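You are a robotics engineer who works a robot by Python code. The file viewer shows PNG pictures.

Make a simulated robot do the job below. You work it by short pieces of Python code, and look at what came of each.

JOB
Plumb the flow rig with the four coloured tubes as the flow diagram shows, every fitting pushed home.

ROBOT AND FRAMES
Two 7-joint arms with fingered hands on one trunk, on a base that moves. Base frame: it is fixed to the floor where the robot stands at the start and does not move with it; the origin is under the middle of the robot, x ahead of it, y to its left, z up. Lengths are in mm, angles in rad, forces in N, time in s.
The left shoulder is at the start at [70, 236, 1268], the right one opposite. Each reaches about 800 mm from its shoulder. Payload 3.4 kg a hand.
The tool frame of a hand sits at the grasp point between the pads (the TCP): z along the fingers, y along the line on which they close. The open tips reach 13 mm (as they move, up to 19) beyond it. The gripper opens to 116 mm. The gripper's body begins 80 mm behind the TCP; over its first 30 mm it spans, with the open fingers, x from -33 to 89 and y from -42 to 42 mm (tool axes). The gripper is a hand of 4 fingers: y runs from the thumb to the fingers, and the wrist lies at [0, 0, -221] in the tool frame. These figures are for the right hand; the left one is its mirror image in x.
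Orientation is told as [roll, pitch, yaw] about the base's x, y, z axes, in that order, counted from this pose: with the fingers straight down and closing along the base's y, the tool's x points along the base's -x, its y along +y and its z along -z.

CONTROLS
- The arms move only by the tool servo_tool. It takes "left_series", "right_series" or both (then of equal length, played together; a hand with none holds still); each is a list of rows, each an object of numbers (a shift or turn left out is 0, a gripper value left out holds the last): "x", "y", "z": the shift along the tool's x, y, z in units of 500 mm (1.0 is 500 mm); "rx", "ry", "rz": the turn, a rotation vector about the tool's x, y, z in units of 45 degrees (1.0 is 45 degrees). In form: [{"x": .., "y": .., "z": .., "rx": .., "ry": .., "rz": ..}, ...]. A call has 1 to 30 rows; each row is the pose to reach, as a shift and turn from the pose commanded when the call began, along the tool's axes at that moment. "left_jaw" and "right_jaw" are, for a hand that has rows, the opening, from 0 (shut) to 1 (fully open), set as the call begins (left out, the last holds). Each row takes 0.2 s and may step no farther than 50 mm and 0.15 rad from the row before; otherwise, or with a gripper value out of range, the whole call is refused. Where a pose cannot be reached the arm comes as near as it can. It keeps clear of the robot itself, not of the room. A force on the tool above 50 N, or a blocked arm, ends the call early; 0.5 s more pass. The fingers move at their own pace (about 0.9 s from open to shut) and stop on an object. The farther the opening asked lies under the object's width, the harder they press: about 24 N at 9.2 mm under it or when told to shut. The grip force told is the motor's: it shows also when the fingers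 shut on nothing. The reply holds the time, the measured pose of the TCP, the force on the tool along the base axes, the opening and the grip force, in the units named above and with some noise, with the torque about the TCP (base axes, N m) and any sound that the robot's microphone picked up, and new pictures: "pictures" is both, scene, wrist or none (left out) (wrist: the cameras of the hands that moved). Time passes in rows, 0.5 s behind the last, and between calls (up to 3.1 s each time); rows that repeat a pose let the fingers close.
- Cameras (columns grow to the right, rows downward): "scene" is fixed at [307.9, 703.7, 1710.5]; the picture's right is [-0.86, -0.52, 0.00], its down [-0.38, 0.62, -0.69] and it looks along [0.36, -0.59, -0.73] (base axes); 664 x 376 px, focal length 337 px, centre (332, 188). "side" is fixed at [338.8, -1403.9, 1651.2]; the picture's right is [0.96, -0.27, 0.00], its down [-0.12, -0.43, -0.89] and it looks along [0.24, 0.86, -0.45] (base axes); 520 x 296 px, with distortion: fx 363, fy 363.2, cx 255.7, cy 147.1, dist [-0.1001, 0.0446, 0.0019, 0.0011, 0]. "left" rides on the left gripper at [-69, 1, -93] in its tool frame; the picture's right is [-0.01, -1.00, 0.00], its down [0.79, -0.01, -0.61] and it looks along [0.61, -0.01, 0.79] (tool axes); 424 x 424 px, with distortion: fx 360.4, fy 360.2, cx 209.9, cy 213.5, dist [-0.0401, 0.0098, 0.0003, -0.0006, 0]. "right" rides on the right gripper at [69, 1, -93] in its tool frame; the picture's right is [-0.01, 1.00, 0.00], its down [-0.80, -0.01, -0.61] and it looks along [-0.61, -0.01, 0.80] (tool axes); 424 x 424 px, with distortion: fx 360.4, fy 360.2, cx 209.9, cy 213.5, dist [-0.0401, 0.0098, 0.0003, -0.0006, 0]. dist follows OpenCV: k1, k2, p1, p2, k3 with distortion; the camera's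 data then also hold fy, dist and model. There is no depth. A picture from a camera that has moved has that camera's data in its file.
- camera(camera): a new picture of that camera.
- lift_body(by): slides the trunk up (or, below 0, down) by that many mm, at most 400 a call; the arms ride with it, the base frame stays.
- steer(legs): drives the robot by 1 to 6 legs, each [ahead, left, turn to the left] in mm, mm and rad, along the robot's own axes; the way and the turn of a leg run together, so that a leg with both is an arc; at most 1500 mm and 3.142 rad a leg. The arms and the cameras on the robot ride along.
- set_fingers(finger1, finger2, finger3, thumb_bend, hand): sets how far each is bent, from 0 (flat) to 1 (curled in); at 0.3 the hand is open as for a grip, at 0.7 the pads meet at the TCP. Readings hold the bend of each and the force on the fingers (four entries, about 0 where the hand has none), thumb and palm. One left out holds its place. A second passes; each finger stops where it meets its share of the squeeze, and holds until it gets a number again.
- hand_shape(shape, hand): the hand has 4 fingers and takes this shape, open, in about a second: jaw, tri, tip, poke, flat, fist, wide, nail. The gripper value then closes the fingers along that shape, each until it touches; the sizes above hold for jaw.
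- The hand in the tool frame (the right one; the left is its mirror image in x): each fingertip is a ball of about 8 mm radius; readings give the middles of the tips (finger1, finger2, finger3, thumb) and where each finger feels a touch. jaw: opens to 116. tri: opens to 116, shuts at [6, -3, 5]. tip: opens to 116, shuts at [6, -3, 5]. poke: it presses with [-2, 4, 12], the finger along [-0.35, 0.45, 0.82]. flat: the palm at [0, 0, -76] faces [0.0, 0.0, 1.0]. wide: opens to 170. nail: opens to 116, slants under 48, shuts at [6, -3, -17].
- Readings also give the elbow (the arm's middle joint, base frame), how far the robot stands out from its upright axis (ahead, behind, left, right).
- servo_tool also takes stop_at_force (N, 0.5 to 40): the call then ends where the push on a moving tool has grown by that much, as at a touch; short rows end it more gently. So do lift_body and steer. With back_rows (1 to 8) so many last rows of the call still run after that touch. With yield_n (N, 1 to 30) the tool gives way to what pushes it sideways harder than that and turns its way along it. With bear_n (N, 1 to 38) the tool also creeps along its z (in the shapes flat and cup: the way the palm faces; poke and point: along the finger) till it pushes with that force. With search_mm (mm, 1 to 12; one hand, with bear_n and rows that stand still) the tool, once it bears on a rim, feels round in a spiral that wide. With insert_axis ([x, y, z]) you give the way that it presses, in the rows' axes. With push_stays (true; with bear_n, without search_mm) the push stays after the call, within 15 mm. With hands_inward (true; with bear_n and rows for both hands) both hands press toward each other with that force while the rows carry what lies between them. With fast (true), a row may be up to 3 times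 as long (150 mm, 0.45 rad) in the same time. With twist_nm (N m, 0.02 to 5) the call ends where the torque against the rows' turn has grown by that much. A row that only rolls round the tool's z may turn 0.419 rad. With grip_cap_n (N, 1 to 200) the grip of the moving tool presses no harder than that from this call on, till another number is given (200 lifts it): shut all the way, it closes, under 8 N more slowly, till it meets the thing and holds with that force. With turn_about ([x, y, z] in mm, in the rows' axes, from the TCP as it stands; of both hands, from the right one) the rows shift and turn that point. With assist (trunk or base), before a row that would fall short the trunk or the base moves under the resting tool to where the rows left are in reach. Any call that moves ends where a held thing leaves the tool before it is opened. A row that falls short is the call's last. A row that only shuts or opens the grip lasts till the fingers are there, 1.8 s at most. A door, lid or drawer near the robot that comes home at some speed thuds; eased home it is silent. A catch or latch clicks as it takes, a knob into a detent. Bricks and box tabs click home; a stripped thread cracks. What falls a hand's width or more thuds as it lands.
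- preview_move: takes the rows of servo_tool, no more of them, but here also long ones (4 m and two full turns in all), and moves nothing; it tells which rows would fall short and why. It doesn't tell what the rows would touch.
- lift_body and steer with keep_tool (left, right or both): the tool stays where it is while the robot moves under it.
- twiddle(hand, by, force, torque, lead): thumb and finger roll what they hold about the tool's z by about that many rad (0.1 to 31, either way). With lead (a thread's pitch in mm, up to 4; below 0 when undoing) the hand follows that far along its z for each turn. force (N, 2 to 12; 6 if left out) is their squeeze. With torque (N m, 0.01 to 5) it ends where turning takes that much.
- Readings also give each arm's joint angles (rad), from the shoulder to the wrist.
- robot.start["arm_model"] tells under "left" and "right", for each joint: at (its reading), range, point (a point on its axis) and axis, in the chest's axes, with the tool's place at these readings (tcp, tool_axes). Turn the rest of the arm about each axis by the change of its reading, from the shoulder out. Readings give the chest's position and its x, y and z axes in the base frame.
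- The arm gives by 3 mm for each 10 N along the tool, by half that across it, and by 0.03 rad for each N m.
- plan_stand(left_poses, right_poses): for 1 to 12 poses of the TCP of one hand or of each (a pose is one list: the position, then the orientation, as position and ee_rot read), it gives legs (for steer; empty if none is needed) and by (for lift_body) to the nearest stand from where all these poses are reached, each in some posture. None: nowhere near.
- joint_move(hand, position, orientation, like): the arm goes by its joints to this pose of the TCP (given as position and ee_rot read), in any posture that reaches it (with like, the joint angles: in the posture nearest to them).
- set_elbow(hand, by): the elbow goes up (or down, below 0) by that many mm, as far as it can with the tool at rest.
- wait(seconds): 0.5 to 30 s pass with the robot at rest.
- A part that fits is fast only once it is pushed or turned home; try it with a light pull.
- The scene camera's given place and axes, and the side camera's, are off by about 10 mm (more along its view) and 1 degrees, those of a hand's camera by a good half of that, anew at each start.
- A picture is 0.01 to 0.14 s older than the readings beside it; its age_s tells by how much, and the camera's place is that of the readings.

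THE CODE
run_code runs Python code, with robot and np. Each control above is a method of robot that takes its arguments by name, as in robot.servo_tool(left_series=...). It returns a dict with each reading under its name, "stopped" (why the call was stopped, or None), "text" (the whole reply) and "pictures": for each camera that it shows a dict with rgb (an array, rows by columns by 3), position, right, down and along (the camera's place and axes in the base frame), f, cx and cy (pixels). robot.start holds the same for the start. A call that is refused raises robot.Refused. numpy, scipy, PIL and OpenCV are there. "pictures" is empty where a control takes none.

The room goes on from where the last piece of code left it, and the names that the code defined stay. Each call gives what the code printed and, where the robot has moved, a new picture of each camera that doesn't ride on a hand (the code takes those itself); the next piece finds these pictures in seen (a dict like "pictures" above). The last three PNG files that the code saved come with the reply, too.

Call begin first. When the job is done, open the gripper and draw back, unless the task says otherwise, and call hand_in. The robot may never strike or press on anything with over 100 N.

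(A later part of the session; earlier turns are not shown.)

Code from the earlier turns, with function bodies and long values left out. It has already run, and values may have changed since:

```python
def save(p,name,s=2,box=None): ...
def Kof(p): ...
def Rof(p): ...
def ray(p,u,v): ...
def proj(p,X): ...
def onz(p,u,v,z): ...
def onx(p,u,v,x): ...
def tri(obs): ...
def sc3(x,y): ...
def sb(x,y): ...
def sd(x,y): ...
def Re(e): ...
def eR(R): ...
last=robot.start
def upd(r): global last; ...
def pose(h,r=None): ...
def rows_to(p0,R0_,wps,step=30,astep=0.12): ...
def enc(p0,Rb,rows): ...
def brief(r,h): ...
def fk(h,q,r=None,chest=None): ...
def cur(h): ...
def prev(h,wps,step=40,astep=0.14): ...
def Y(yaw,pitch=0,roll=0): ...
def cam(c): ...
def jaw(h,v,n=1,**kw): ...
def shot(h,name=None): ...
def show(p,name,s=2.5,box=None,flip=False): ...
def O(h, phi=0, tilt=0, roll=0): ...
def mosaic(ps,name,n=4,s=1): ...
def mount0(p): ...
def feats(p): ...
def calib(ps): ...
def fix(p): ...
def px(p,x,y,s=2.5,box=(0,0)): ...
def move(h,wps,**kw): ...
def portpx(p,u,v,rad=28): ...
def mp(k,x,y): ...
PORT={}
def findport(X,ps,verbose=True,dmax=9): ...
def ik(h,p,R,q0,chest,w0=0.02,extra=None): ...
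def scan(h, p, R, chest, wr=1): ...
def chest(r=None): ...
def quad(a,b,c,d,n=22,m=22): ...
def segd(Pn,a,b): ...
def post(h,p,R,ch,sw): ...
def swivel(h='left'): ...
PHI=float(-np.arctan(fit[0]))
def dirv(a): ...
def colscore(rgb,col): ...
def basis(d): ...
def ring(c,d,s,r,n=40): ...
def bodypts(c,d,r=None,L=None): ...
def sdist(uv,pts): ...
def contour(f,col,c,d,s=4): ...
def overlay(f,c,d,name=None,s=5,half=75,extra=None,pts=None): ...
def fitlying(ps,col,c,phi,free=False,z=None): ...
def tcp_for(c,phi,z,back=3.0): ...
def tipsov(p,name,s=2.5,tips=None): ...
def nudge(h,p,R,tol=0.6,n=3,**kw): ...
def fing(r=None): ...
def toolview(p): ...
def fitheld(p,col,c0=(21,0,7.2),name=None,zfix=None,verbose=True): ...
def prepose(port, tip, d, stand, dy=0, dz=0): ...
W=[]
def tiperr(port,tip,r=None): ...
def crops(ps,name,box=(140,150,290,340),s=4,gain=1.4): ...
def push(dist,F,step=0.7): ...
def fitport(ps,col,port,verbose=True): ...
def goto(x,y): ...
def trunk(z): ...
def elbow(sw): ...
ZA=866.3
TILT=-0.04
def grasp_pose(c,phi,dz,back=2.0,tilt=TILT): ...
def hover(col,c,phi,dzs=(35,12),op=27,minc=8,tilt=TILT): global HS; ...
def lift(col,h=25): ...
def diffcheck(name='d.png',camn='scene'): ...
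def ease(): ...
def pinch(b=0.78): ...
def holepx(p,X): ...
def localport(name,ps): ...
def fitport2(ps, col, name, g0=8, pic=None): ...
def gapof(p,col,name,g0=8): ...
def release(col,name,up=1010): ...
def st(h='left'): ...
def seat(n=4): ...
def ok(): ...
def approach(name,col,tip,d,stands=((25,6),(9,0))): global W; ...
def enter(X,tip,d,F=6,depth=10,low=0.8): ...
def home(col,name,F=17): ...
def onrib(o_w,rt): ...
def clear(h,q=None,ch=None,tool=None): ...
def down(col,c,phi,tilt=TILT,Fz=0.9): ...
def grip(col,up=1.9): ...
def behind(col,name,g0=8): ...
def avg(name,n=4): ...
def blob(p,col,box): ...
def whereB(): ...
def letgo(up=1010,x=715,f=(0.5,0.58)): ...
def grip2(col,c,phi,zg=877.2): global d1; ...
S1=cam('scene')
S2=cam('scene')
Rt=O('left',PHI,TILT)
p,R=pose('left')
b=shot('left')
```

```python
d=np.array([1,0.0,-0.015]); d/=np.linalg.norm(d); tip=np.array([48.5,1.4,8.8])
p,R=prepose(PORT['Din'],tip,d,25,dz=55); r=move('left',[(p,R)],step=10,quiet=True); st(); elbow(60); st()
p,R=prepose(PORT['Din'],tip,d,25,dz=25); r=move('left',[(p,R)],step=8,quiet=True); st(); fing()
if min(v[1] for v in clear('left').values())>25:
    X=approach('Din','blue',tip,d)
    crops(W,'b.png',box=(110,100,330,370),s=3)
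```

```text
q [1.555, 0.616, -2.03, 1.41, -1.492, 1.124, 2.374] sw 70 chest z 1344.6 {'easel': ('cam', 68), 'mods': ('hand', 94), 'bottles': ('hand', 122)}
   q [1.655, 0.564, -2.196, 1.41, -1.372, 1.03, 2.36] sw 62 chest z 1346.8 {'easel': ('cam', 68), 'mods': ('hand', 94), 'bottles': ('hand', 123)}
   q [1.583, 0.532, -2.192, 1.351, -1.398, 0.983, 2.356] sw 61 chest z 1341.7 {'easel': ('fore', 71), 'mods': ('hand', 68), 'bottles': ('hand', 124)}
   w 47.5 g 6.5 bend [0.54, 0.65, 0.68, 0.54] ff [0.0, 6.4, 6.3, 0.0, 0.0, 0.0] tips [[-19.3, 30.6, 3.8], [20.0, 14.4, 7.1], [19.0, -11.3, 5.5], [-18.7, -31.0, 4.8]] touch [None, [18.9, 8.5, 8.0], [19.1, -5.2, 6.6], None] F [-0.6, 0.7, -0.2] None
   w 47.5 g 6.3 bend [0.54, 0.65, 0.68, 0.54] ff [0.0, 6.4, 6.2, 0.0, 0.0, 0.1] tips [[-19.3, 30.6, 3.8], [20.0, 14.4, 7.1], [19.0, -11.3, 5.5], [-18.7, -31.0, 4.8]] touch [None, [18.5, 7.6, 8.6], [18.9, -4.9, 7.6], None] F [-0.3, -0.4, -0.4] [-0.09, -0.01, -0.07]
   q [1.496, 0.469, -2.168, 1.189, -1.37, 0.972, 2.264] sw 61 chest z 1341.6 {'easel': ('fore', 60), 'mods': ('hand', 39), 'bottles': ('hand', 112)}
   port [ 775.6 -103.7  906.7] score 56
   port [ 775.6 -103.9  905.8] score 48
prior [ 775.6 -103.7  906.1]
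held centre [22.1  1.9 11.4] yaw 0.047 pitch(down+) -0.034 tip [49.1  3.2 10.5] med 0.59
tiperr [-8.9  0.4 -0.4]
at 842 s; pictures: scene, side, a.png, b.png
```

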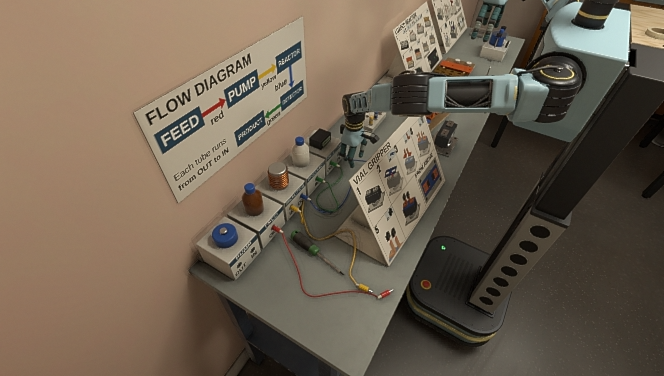

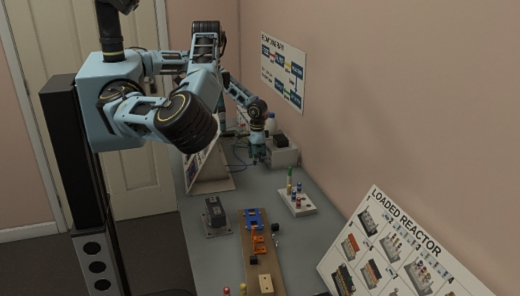

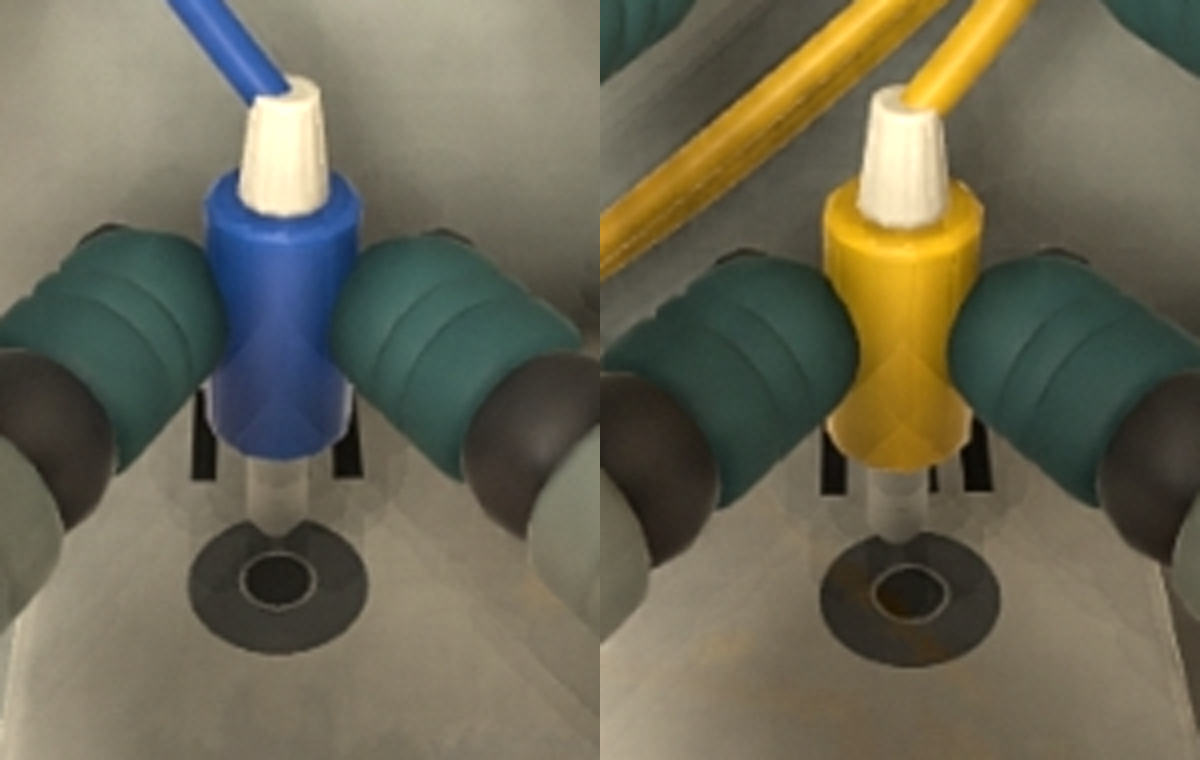

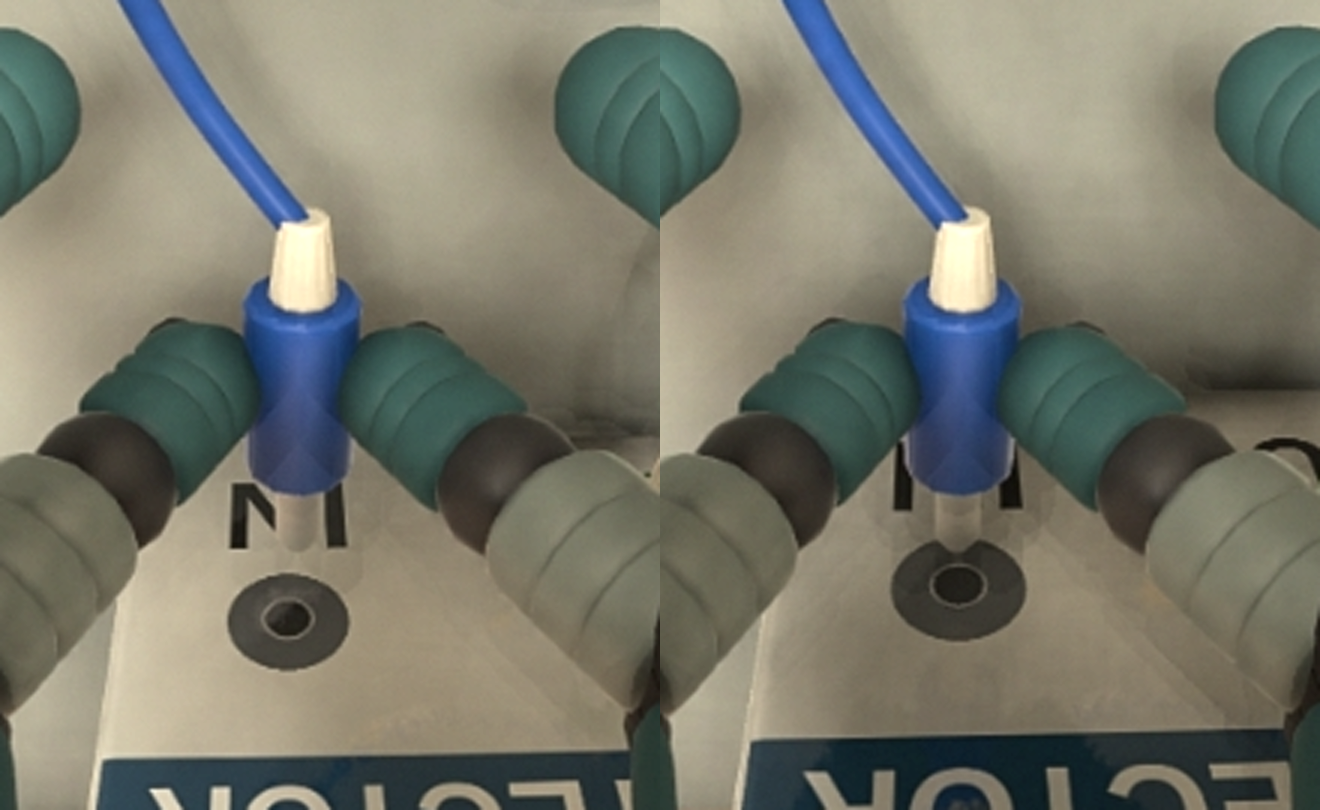

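```python
tip=np.array([48.7,1.8,9.0])
b=enter(X,tip,d,F=6,depth=9.5)
```

```text
pre [-3.1  1.  -1.4]
left t 846.4 pos [733.9, -103.4, 914.3] rot [0.005, -0.014, -3.121] F [-3.7, 0.4, -0.4] w 47.5 g 6.7 stop None 
   w 47.5 g 6.7 bend [0.54, 0.65, 0.68, 0.54] ff [0.0, 6.1, 6.6, 0.0, 0.0, 0.1] tips [[-19.3, 30.6, 3.8], [20.0, 14.4, 7.1], [19.0, -11.3, 5.5], [-18.7, -31.0, 4.8]] touch [None, [18.9, 8.8, 8.5], [19.3, -4.8, 7.1], None] F [-3.7, 0.4, -0.4] None
   in [ 6.9 -0.5 -1.6]
   w 47.5 g 6.3 bend [0.54, 0.65, 0.68, 0.54] ff [0.1, 6.2, 6.7, 0.1, 0.1, 0.1] tips [[-19.3, 30.6, 3.8], [20.0, 14.4, 7.1], [19.0, -11.3, 5.5], [-18.7, -31.0, 4.8]] touch [None, [19.2, 8.2, 7.8], [19.3, -5.1, 6.9], None] F [-4.8, 0.1, 0.0] [-4.62, 0.0, 0.2]
at 847 s; pictures: scene, side, a.png
```

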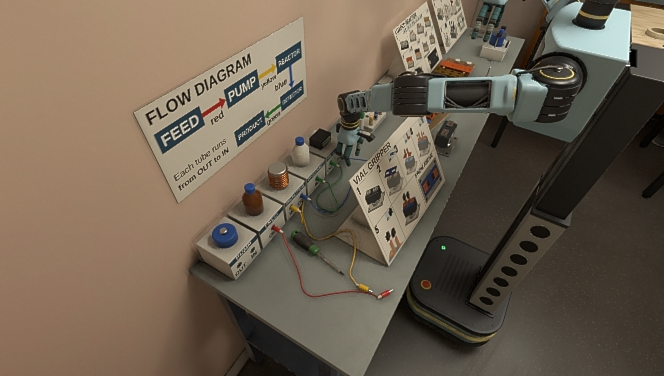

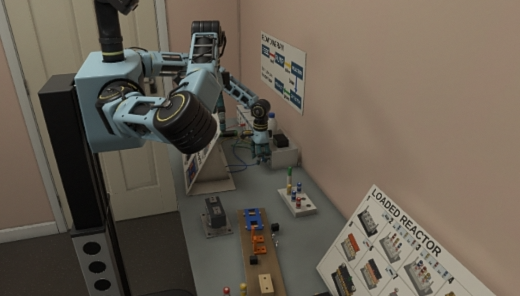

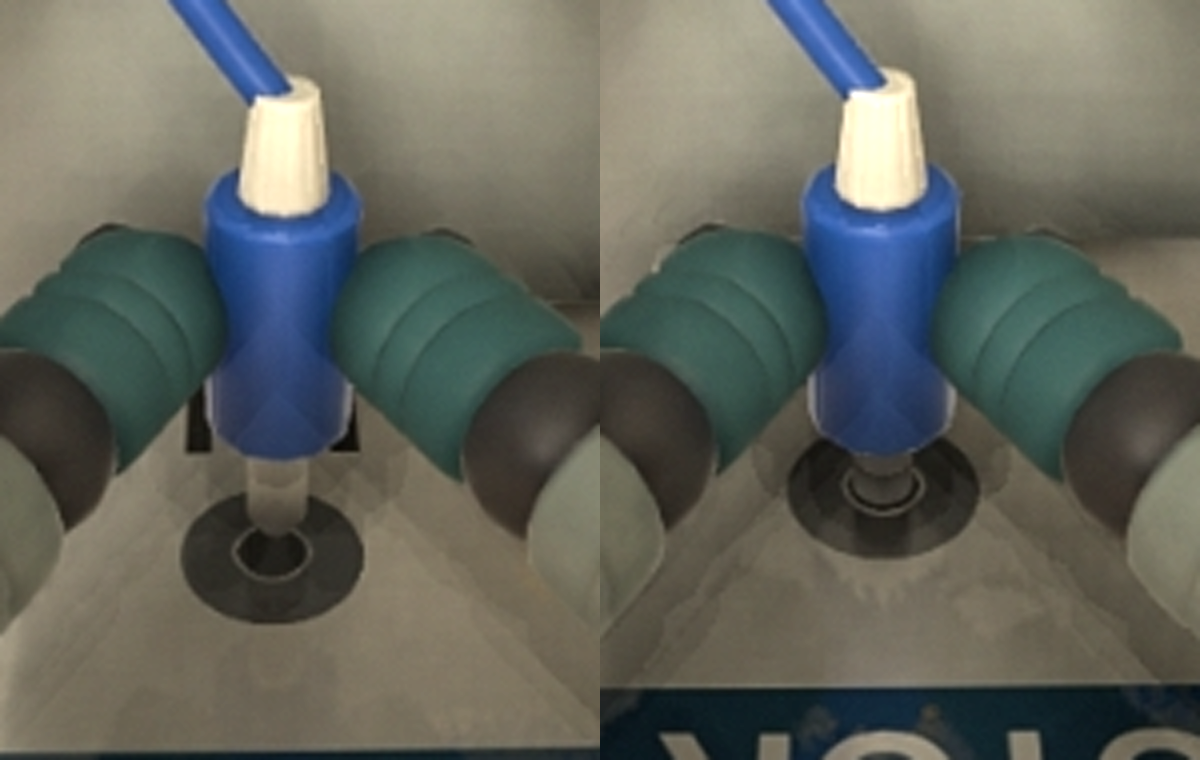

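```python
r=push(2.2,3,step=0.6); fing(); print(tiperr(X,tip)); b2=shot('left'); crops([b,b2],'a.png')
```

```text
push: moved 2.6 F [-4.7, 0.8, 0.2] [-3.96, 0.76, 0.19]  []
   w 47.5 g 6.1 bend [0.54, 0.65, 0.68, 0.54] ff [0.0, 6.2, 6.7, 0.0, 0.1, 0.0] tips [[-19.3, 30.6, 3.8], [20.0, 14.4, 7.1], [19.0, -11.3, 5.5], [-18.7, -31.0, 4.8]] touch [None, [18.6, 7.3, 8.3], [18.8, -4.8, 7.1], None] F [-4.7, 0.8, 0.2] [-3.96, 0.76, 0.19]
[ 9.6 -1.8 -0.6]
at 849 s; pictures: scene, side, a.png
```

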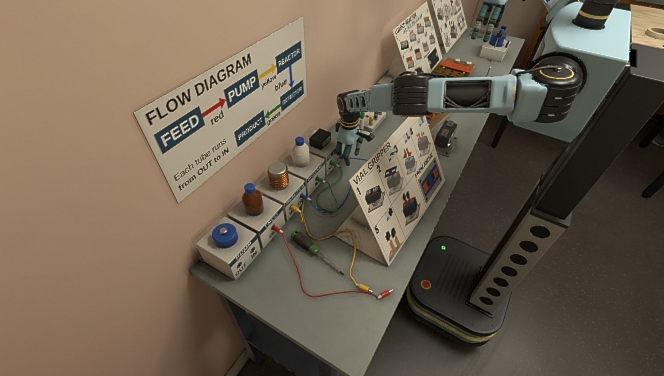

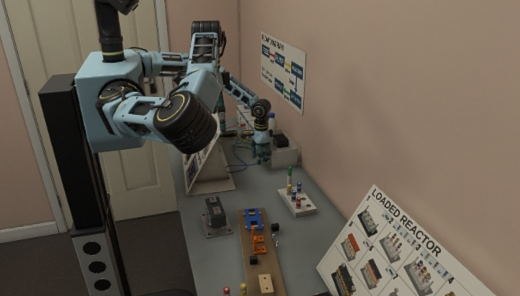

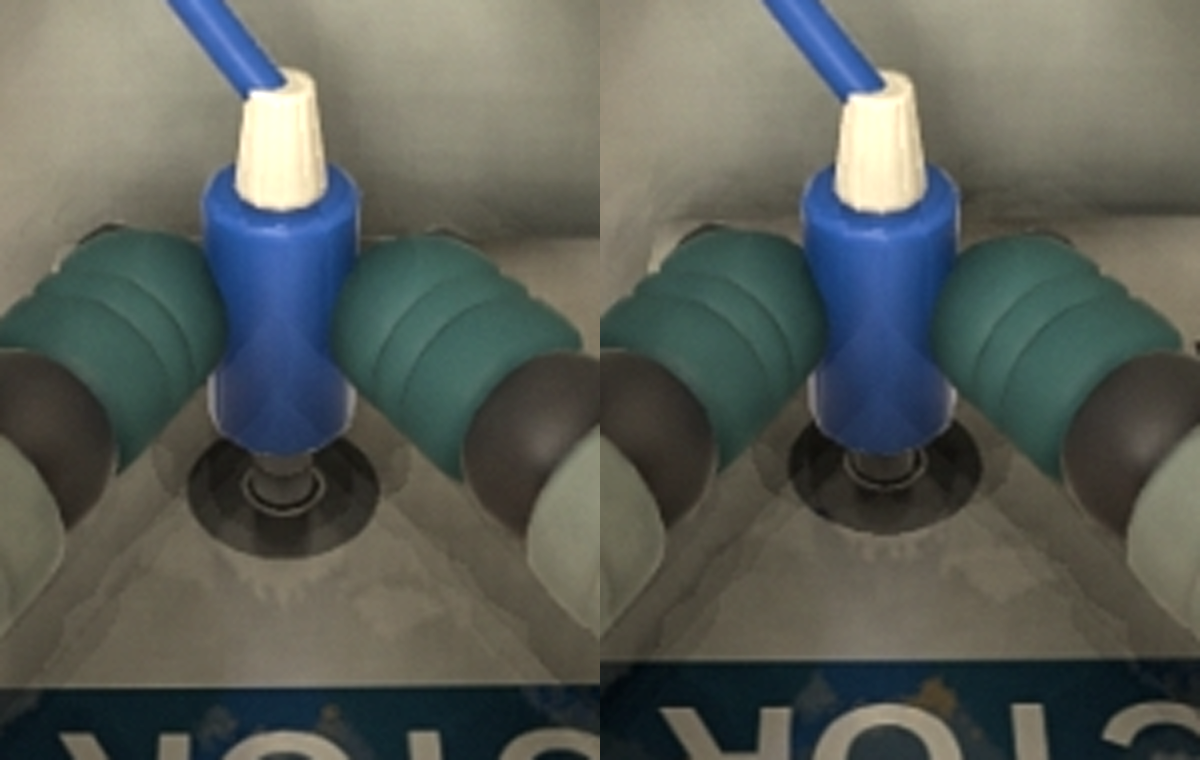

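```python
home('blue','Din')
```

```text
port [ 775.6 -104.5  906.9] score 33 gap 6.8 yaw 0.023 med 2.73
   nudge err [-0.7 -1.3 -0.7] [ 3. -2.  2.] F [0.0, 0.3, 0.2] 
   nudge err [-0.5  0.9  0.4] [3. 0. 2.] F [0.0, 0.1, -0.3] 
   w 47.5 g 4.2 bend [0.54, 0.68, 0.71, 0.54] ff [0.0, 1.3, 6.3, 0.1, 0.0, 0.0] tips [[-19.3, 30.6, 3.8], [18.7, 11.1, 4.9], [19.8, -6.1, 4.9], [-18.7, -31.0, 4.8]] touch [None, [18.8, 3.8, 5.3], [18.9, -0.9, 4.5], None] F [-0.7, 0.0, 0.0] [-0.43, 0.15, 0.11]
   q [1.492, 0.471, -2.176, 1.213, -1.4, 0.946, 2.307] sw 61 chest z 1340.2 {'easel': ('fore', 54), 'mods': ('hand', 38), 'bottles': ('hand', 118)}
push: moved 12.8 F [-16.6, 1.4, 0.5] [-15.24, 0.08, 1.82]  ['heard: snap']
   w 47.5 g 11.9 bend [0.54, 0.69, 0.7, 0.54] ff [0.0, 9.1, 13.3, 0.1, 0.0, 0.1] tips [[-19.3, 30.6, 3.8], [19.6, 9.7, 3.5], [19.1, -7.7, 4.5], [-18.7, -31.0, 4.8]] touch [None, [21.1, 6.7, 3.2], [20.4, -3.9, 2.7], None] F [-16.6, 1.4, 0.5] [-15.24, 0.08, 1.82]
left t 860.1 pos [727.6, -104.2, 908.3] rot [-0.005, -0.003, -3.123] F [-16.6, 1.4, 0.5] w 47.5 g 11.9 stop None 
tcp from face -48.0
at 861 s; pictures: scene, side, a.png
```

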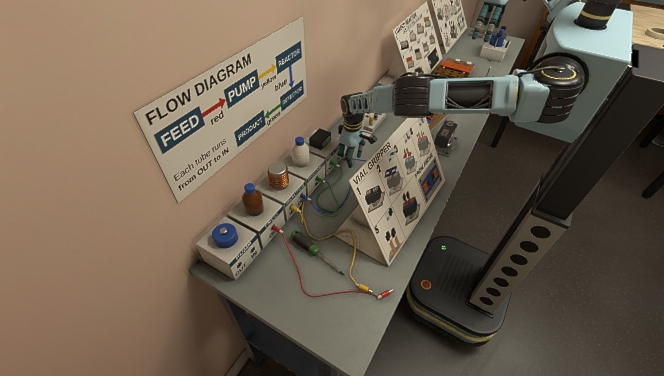

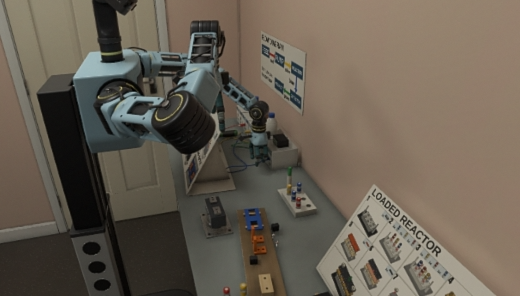

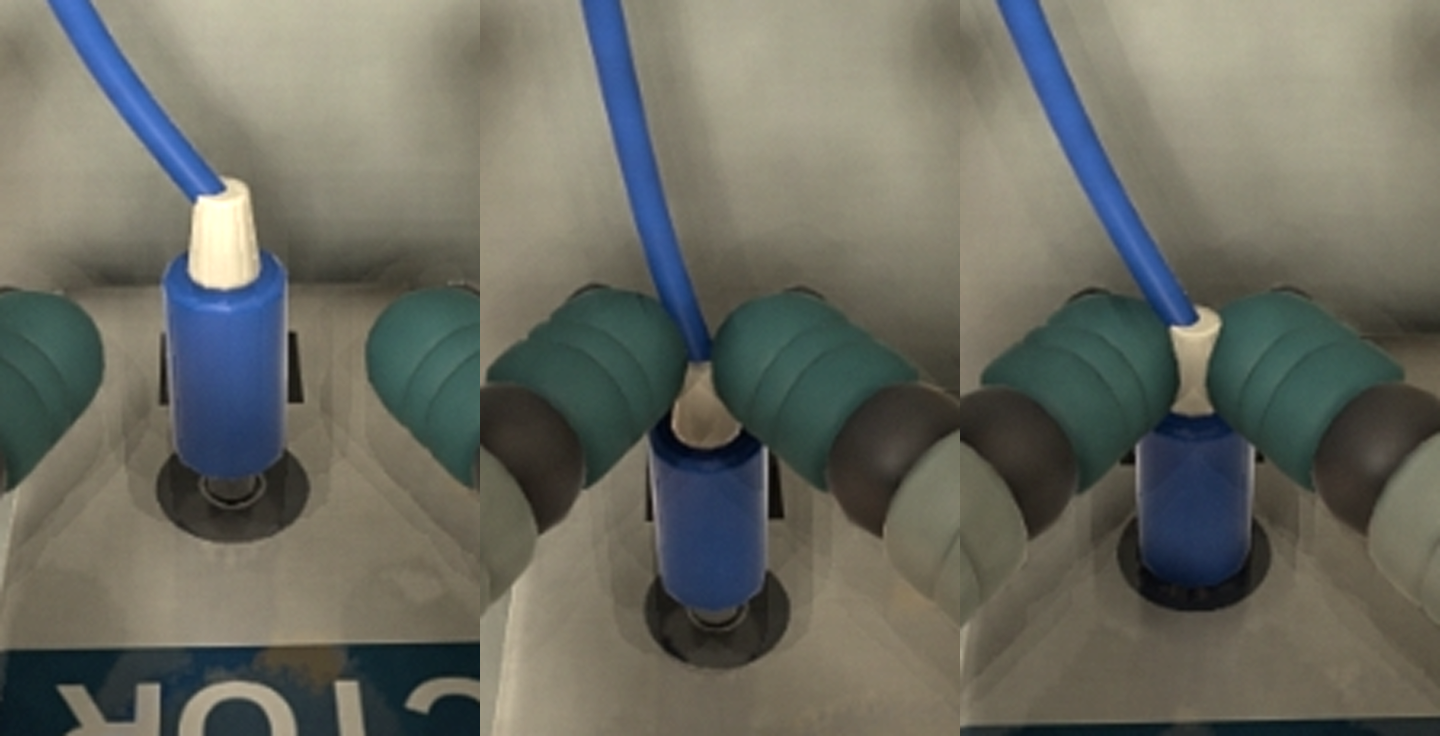

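```python
letgo(x=718)
```

```text
w 58.8 g 0.0 bend [0.5, 0.58, 0.58, 0.5] ff [0.2, 0.1, 0.1, 0.0, 0.1, 0.0] tips [[-19.2, 37.2, 5.1], [18.2, 26.0, 4.0], [18.7, -26.1, 4.1], [-19.2, -37.3, 4.9]] touch None F [-1.0, 0.6, 0.1] [-1.88, 0.05, 0.28]
   w 58.8 g 0.0 bend [0.5, 0.57, 0.57, 0.5] ff [0.0, 0.0, 0.1, 0.1, 0.0, 0.0] tips [[-19.2, 37.2, 5.1], [19.2, 27.1, 4.7], [19.3, -27.5, 4.8], [-19.2, -37.3, 4.9]] touch None F [0.8, -1.1, 0.1] None
left t 866.6 pos [719.2, -104.4, 1008.4] rot [-0.002, 0.002, -3.119] F [-0.1, 0.5, -0.1] w 58.9 g 0.1 stop None 
   q [1.707, 0.583, -2.126, 1.41, -1.37, 1.119, 2.347] sw 65 chest z 1341.4 {'easel': ('cam', 69), 'mods': ('hand', 122), 'bottles': ('hand', 124)}
at 867 s; pictures: scene, side, a.png
```

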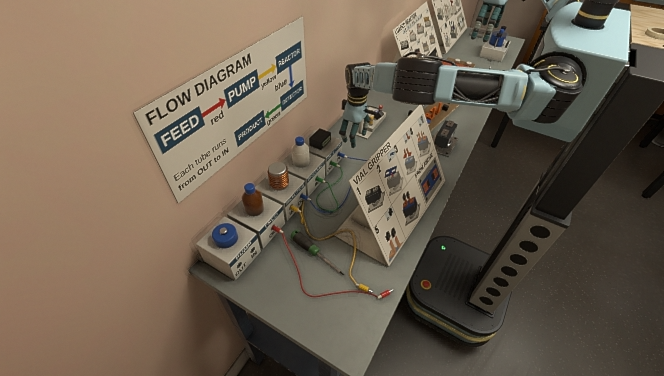

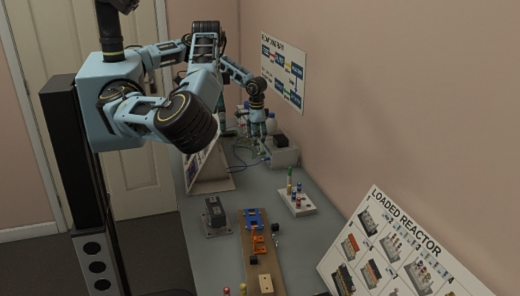

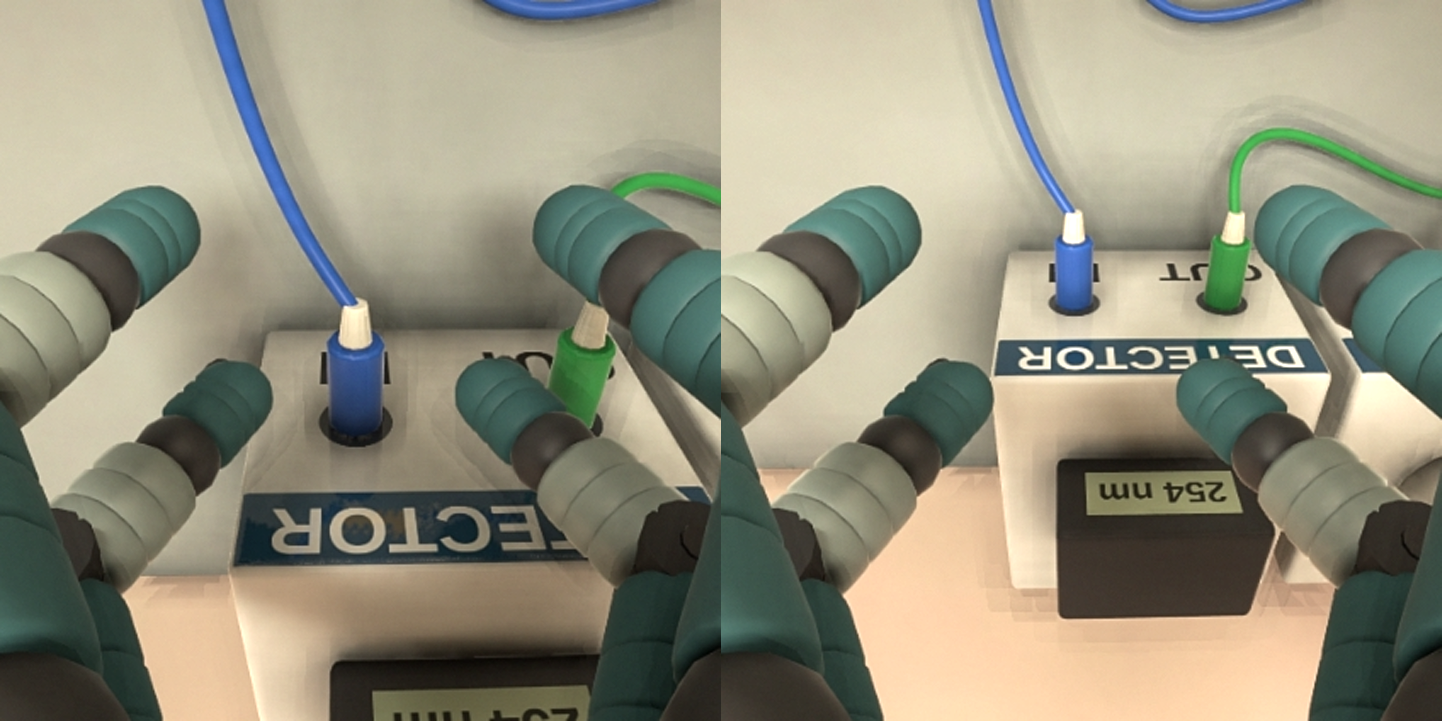

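```python
p,R=pose('left'); r=move('left',[([718,p[1]+40,1110],R)],step=20,quiet=True); st()
goto(150,90); st()
p,R=pose('left')
r=move('left',[([620,370,1080],O('left',-1.0)),([550,360,1060],O('left',-2.0)),([490,330,1020],O('left',-3.0))],step=20,jaw=25/116); st()
s=shot('left'); show(s,'a.png',2)
```

```text
q [1.901, 0.74, -2.066, 1.506, -1.311, 1.323, 2.272] sw 69 chest z 1341.4 {'easel': ('cam', 99)}
base [158.3, 92.7, 0.001] L [692.7, 332.0, 1109.5] None
   q [1.899, 0.738, -2.066, 1.504, -1.309, 1.323, 2.272] sw 69 chest z 1340.7 {'easel': ('knuckle', 124)}
left t 877.6 pos [490.4, 332.4, 1020.1] rot [0.001, -0.003, 0.139] F [-0.7, 0.0, 0.0] w 24.2 g 0.1 stop None 
   q [1.785, 1.211, -2.187, 2.342, -1.817, 1.223, -0.279] sw 78 chest z 1343.5 {'easel': ('knuckle', 79)}
at 878 s; pictures: scene, side, a.png
```

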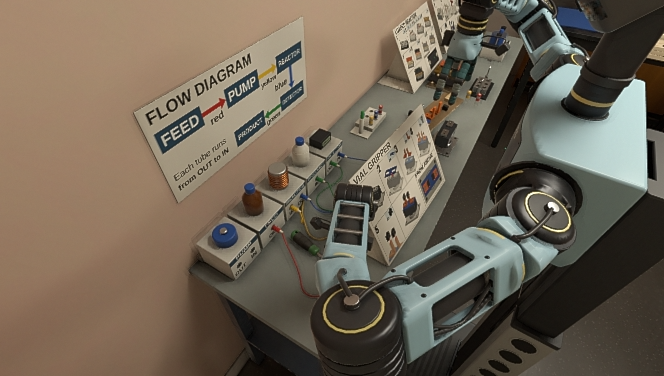

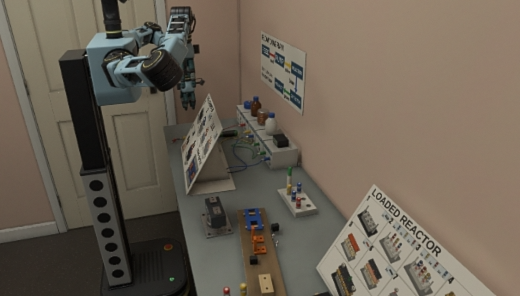

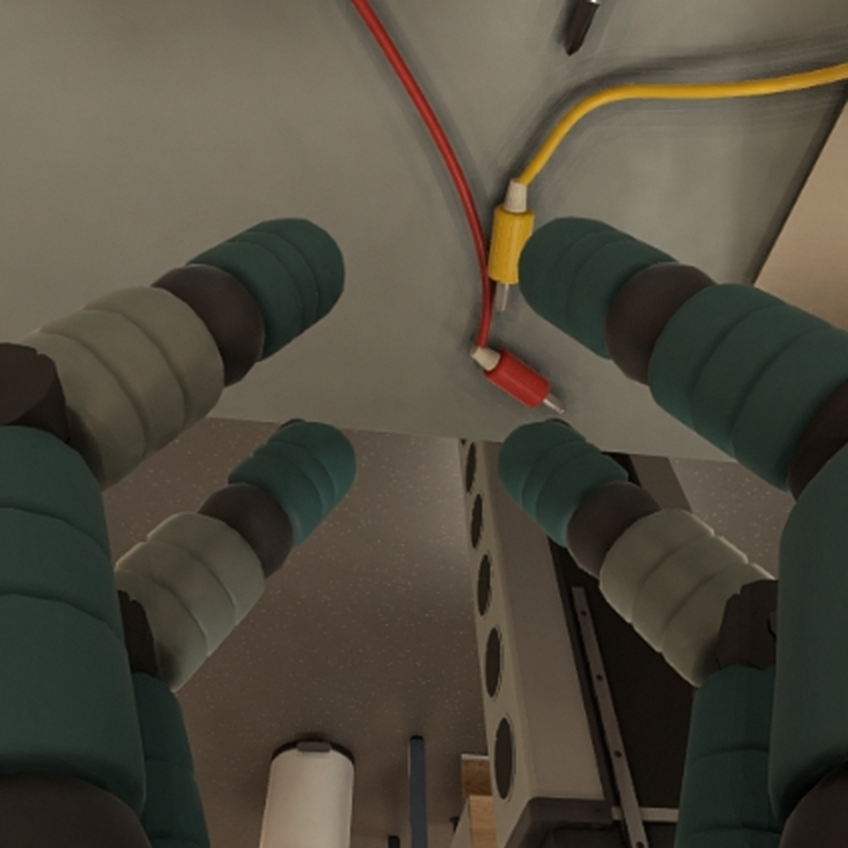

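```python
cy,py,_,_=fitlying([s],'yellow',np.array([457,290,ZA]),-3.1,z=ZA)
c,phi,_,_=fitlying([s],'red',np.array([398,285,ZA]),-2.1,z=ZA)
p,R=pose('left'); r=move('left',[([520,370,1020],O('left',-2.2))],step=20,quiet=True); st()
goto(55,60); st()
r=move('left',[grasp_pose(c,phi,100)],step=15,quiet=True); trunk(1320); st()
c,phi=hover('red',c,phi,dzs=(45,),op=25)
show(HS[-1],'a.png',2)
```

```text
fit [455.5 294.  866.3] phi -3.074 r 7.00 L 26.00 med 0.49
fit [398.5 278.4 866.3] phi -2.090 r 7.00 L 26.00 med 0.24
   q [1.735, 1.288, -2.11, 2.22, -1.768, 1.237, 0.328] sw 79 chest z 1343.5 {'easel': ('knuckle', 119)}
base [55.1, 64.7, -0.0] L [418.1, 335.4, 1019.0] None
   q [1.735, 1.286, -2.108, 2.22, -1.768, 1.237, 0.328] sw 79 chest z 1343.5 {'easel': ('knuckle', 108)}
chest [57.6, 63.1, 1322.2] None
   q [1.606, 1.089, -2.147, 2.201, -1.934, 1.147, 0.679] sw 76 chest z 1322.2 {'easel': ('knuckle', 62)}
left t 885.7 pos [407.6, 297.8, 918.8] rot [0.004, -0.046, 1.051] F [0.1, -0.7, 0.4] w 24.2 g 0.1 stop None 
   q [1.525, 1.035, -2.166, 2.131, -2.005, 1.089, 0.71] sw 74 chest z 1322.2 {'easel': ('knuckle', 54)}
fit [396.8 276.7 866.3] phi -2.094 r 7.00 L 26.00 med 0.49
at 886 s; pictures: scene, side, a.png
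```

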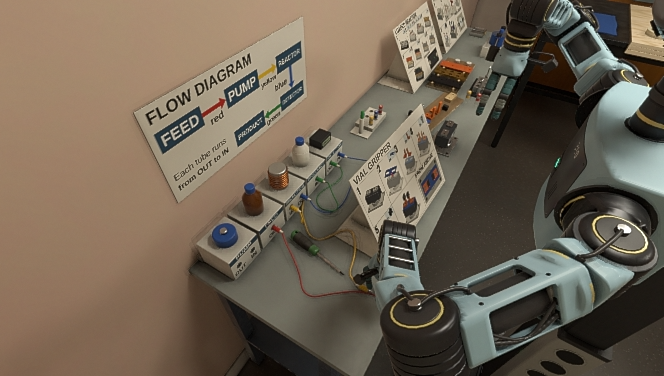

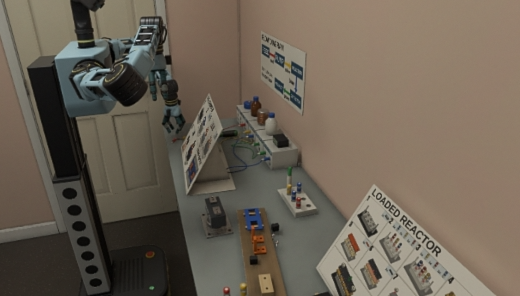

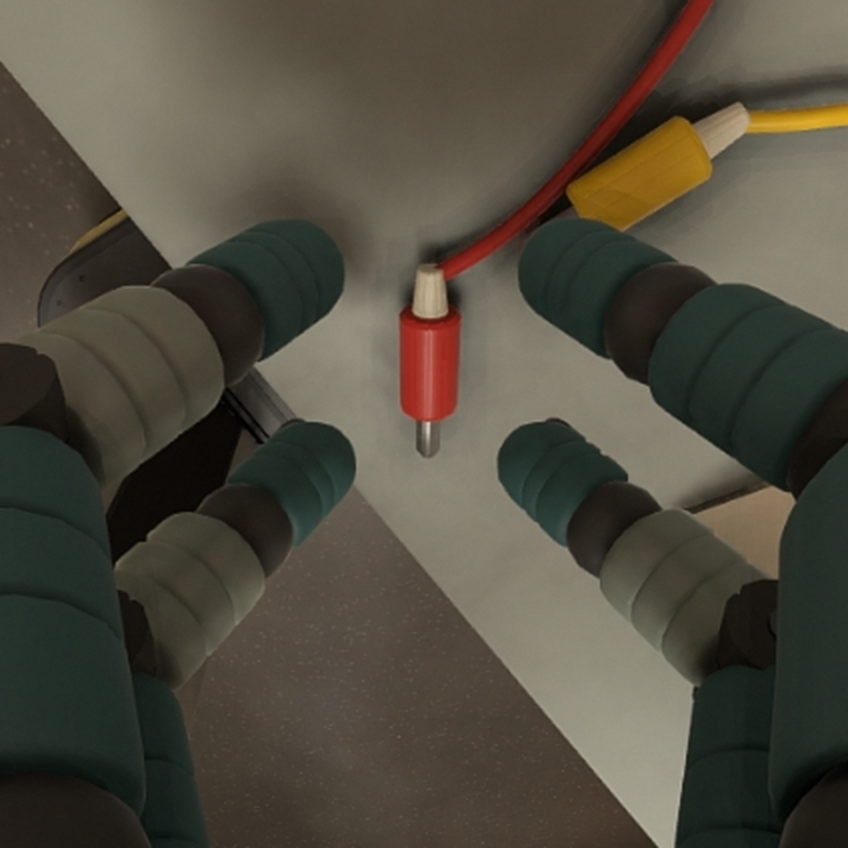

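```python
upd(robot.set_fingers(hand='left',finger1=0.54,thumb_bend=0.12)); fing()
r=move('left',[grasp_pose(c,phi,14)],hold=2,step=6,stop_at_force=4); st(); fing()
s=shot('left'); c,phi,_,_=fitlying([s],'red',c,phi,z=ZA)
p,R=grasp_pose(c,phi,0); print([ (p+R@np.array(t)).round(0) for t in last['left_fingertips']])
show(s,'a.png',2)
```

```text
w 96.6 g 0.1 bend [0.54, 0.61, 0.62, 0.11] ff [0.0, 0.0, 0.0, 0.0, 0.0, 0.0] tips [[-18.8, 31.4, 5.3], [19.1, 20.6, 5.1], [18.6, -20.1, 4.8], [-19.2, -81.0, -1.7]] touch None F [-0.3, -0.7, -0.6] [-0.03, 0.01, 0.1]
left t 889.2 pos [408.7, 293.7, 886.6] rot [-0.003, -0.039, 1.044] F [1.0, 0.0, -0.2] w 98.9 g 0.1 stop None 
   q [1.443, 0.981, -2.175, 2.056, -2.061, 1.019, 0.728] sw 73 chest z 1322.2 {'easel': ('knuckle', 45)}
   w 98.9 g 0.1 bend [0.54, 0.61, 0.62, 0.04] ff [0.0, 0.0, 0.0, 0.0, 0.1, 0.0] tips [[-18.8, 31.4, 5.3], [19.1, 20.6, 5.1], [18.6, -20.1, 4.8], [-19.2, -82.6, -4.1]] touch None F [1.0, 0.0, -0.2] [0.31, -0.07, -0.54]
fit [398.  275.7 866.3] phi -2.088 r 7.00 L 26.00 med 1.00
[array([390., 326., 870.]), array([381., 288., 868.]), array([417., 268., 869.]), array([490., 269., 879.])]
at 890 s; pictures: scene, side, a.png
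```

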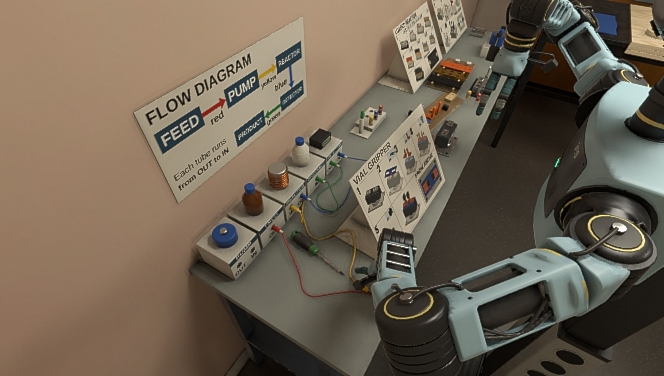

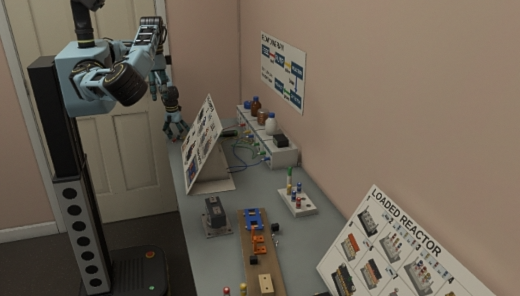

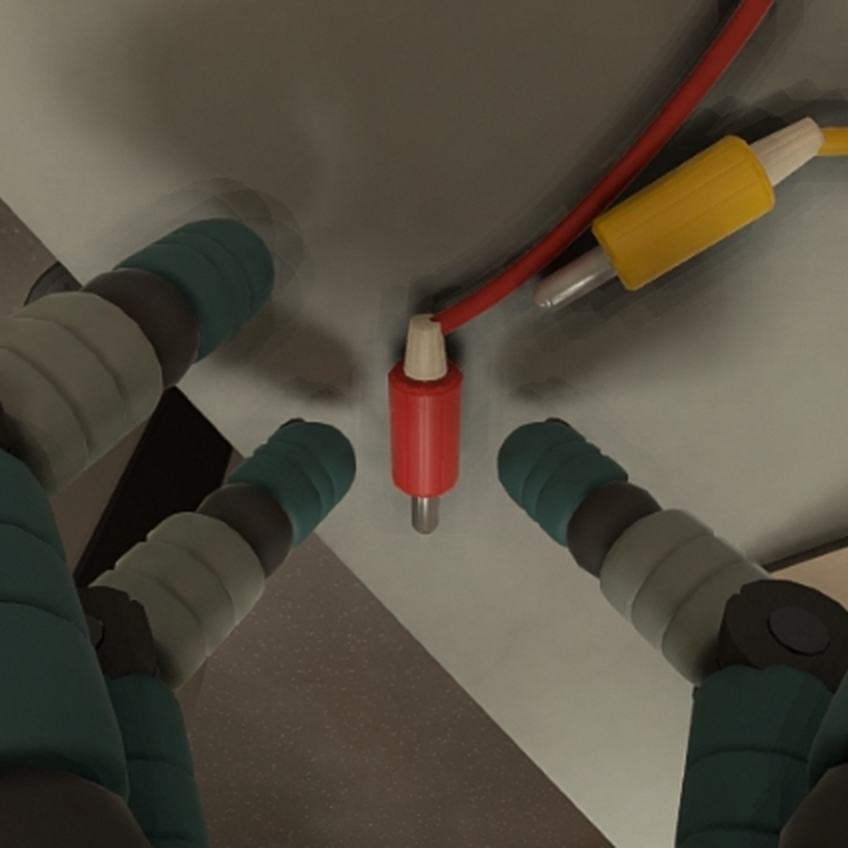

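```python
d1=down('red',c,phi); fing()
zt=last['left_position'][2]; print(zt)
res=grip2('red',c,phi,zg=876.0) if 872.5<zt<876.6 else None
```

```text
z 877.6 F [-0.7, 0.33, -0.23] ff [0.0, 0.0, 0.1, 0.0, 0.0] None
   z 877.1 F [-0.07, 0.08, -0.08] ff [0.0, 0.0, 0.0, 0.0, 0.1] None
   z 876.7 F [-0.13, -0.26, 0.11] ff [0.1, 0.0, 0.0, 0.0, 0.1] None
   z 876.2 F [0.28, -0.02, -0.1] ff [0.1, 0.0, 0.0, 0.0, 0.0] None
   z 874.4 F [-0.22, 0.55, -0.13] ff [0.0, 0.1, 0.0, 0.0, 0.0] None
   z 875.3 F [0.4, 0.26, 2.93] ff [0.0, 2.9, 0.1, 0.1, 0.0] [None, [22.5, 21.9, 14.1], None, None]
   q [1.412, 0.962, -2.176, 2.021, -2.075, 0.997, 0.738] sw 72 chest z 1322.2 {'easel': ('knuckle', 44)}
   w 98.9 g 1.5 bend [0.54, 0.62, 0.62, 0.04] ff [0.0, 2.7, 0.1, 0.1, 0.0, 0.1] tips [[-18.8, 31.4, 5.3], [18.9, 20.8, 5.2], [18.6, -20.1, 4.8], [-19.2, -82.6, -4.1]] touch [None, [23.4, 22.4, 12.9], None, None] F [-0.8, 0.4, 2.4] [0.06, 0.04, 3.01]
875.3
   err [1.4 0.3 1.7] [0.0, 0.1, 0.0, 0.0]
   err [-0.6 -0.7  0.2] [0.0, 0.0, 0.0, 0.0]
   w 98.9 g 5.6 bend [0.54, 0.66, 0.66, 0.04] ff [0.0, 5.8, 5.3, 0.1, 0.1, 0.1] tips [[-18.8, 31.4, 5.3], [19.0, 13.2, 6.7], [18.9, -11.9, 5.3], [-19.2, -82.6, -4.1]] touch [None, [19.2, 8.2, 8.7], [18.7, -7.5, 8.4], None] F [-0.5, 0.4, 2.8] [0.09, 0.01, 1.02]
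   z at grip 877.3
   w 98.9 g 5.0 bend [0.54, 0.66, 0.66, 0.04] ff [0.1, 4.9, 5.2, 0.1, 0.0, 0.0] tips [[-18.8, 31.4, 5.3], [19.0, 13.2, 6.7], [18.8, -12.3, 7.6], [-19.2, -82.6, -4.1]] touch [None, [19.1, 7.9, 8.0], [19.6, -6.0, 6.2], None] F [-0.5, 0.7, 0.2] None
held centre [22.1  0.5 10.5] yaw 0.016 pitch(down+) -0.012 tip [49.1  0.9 10.1] med 0.39
at 903 s; pictures: scene, side, b.png
```

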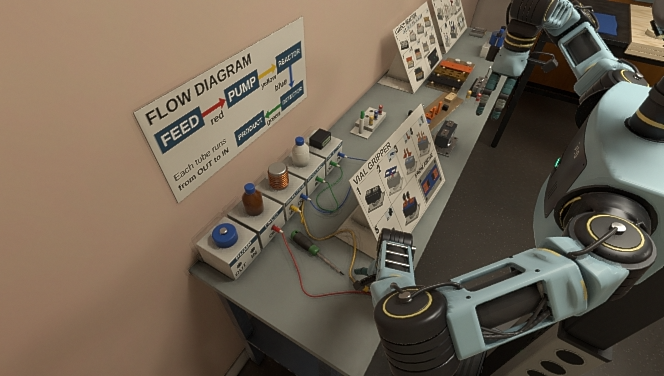

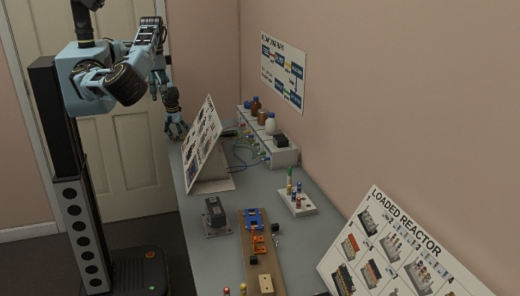

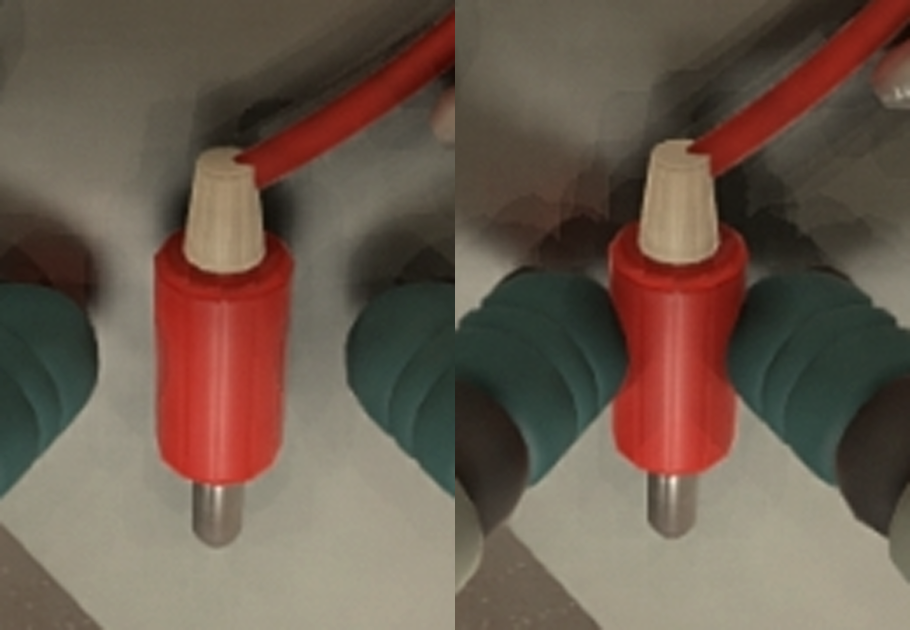

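```python
p,R=pose('left')
r=move('left',[(p+[0,8,30],R),([425,345,965],O('left',-2.0,TILT)),([490,410,1030],O('left',-1.3,TILT))],step=12,quiet=True); fing(); st()
S1=cam('scene'); a=shot('left')
if ok():
    goto(160,65); fing(); st()
    p,R=pose('left')
    r=move('left',[([650,420,1030],O('left',-0.4,TILT)),([690,395,990],O('left',PHI,TILT))],step=12,quiet=True); fing(); st()
S2=cam('scene'); b=shot('left'); fitheld(b,'red')
crops([S1,S2],'b.png',box=(205,170,420,350),s=3.5); crops([a,b],'a.png',box=(0,0,424,424),s=1.7)
```

```text
w 98.9 g 5.2 bend [0.54, 0.66, 0.67, 0.04] ff [0.0, 5.0, 5.2, 0.1, 0.0, 0.0] tips [[-18.8, 31.4, 5.3], [19.0, 13.2, 6.7], [18.8, -12.3, 7.6], [-19.2, -82.6, -4.1]] touch [None, [19.4, 7.0, 8.0], [19.2, -5.6, 7.8], None] F [-0.7, -0.3, -0.4] None
   q [1.792, 1.265, -2.035, 1.902, -1.618, 1.332, 0.902] sw 79 chest z 1318.7 {}
held centre [-29.7  -5.1 -46.2] yaw 0.668 pitch(down+) 0.453 tip [ -8.7   8.9 -36.6] med 5.83
at 909 s; pictures: scene, side, b.png, a.png
```

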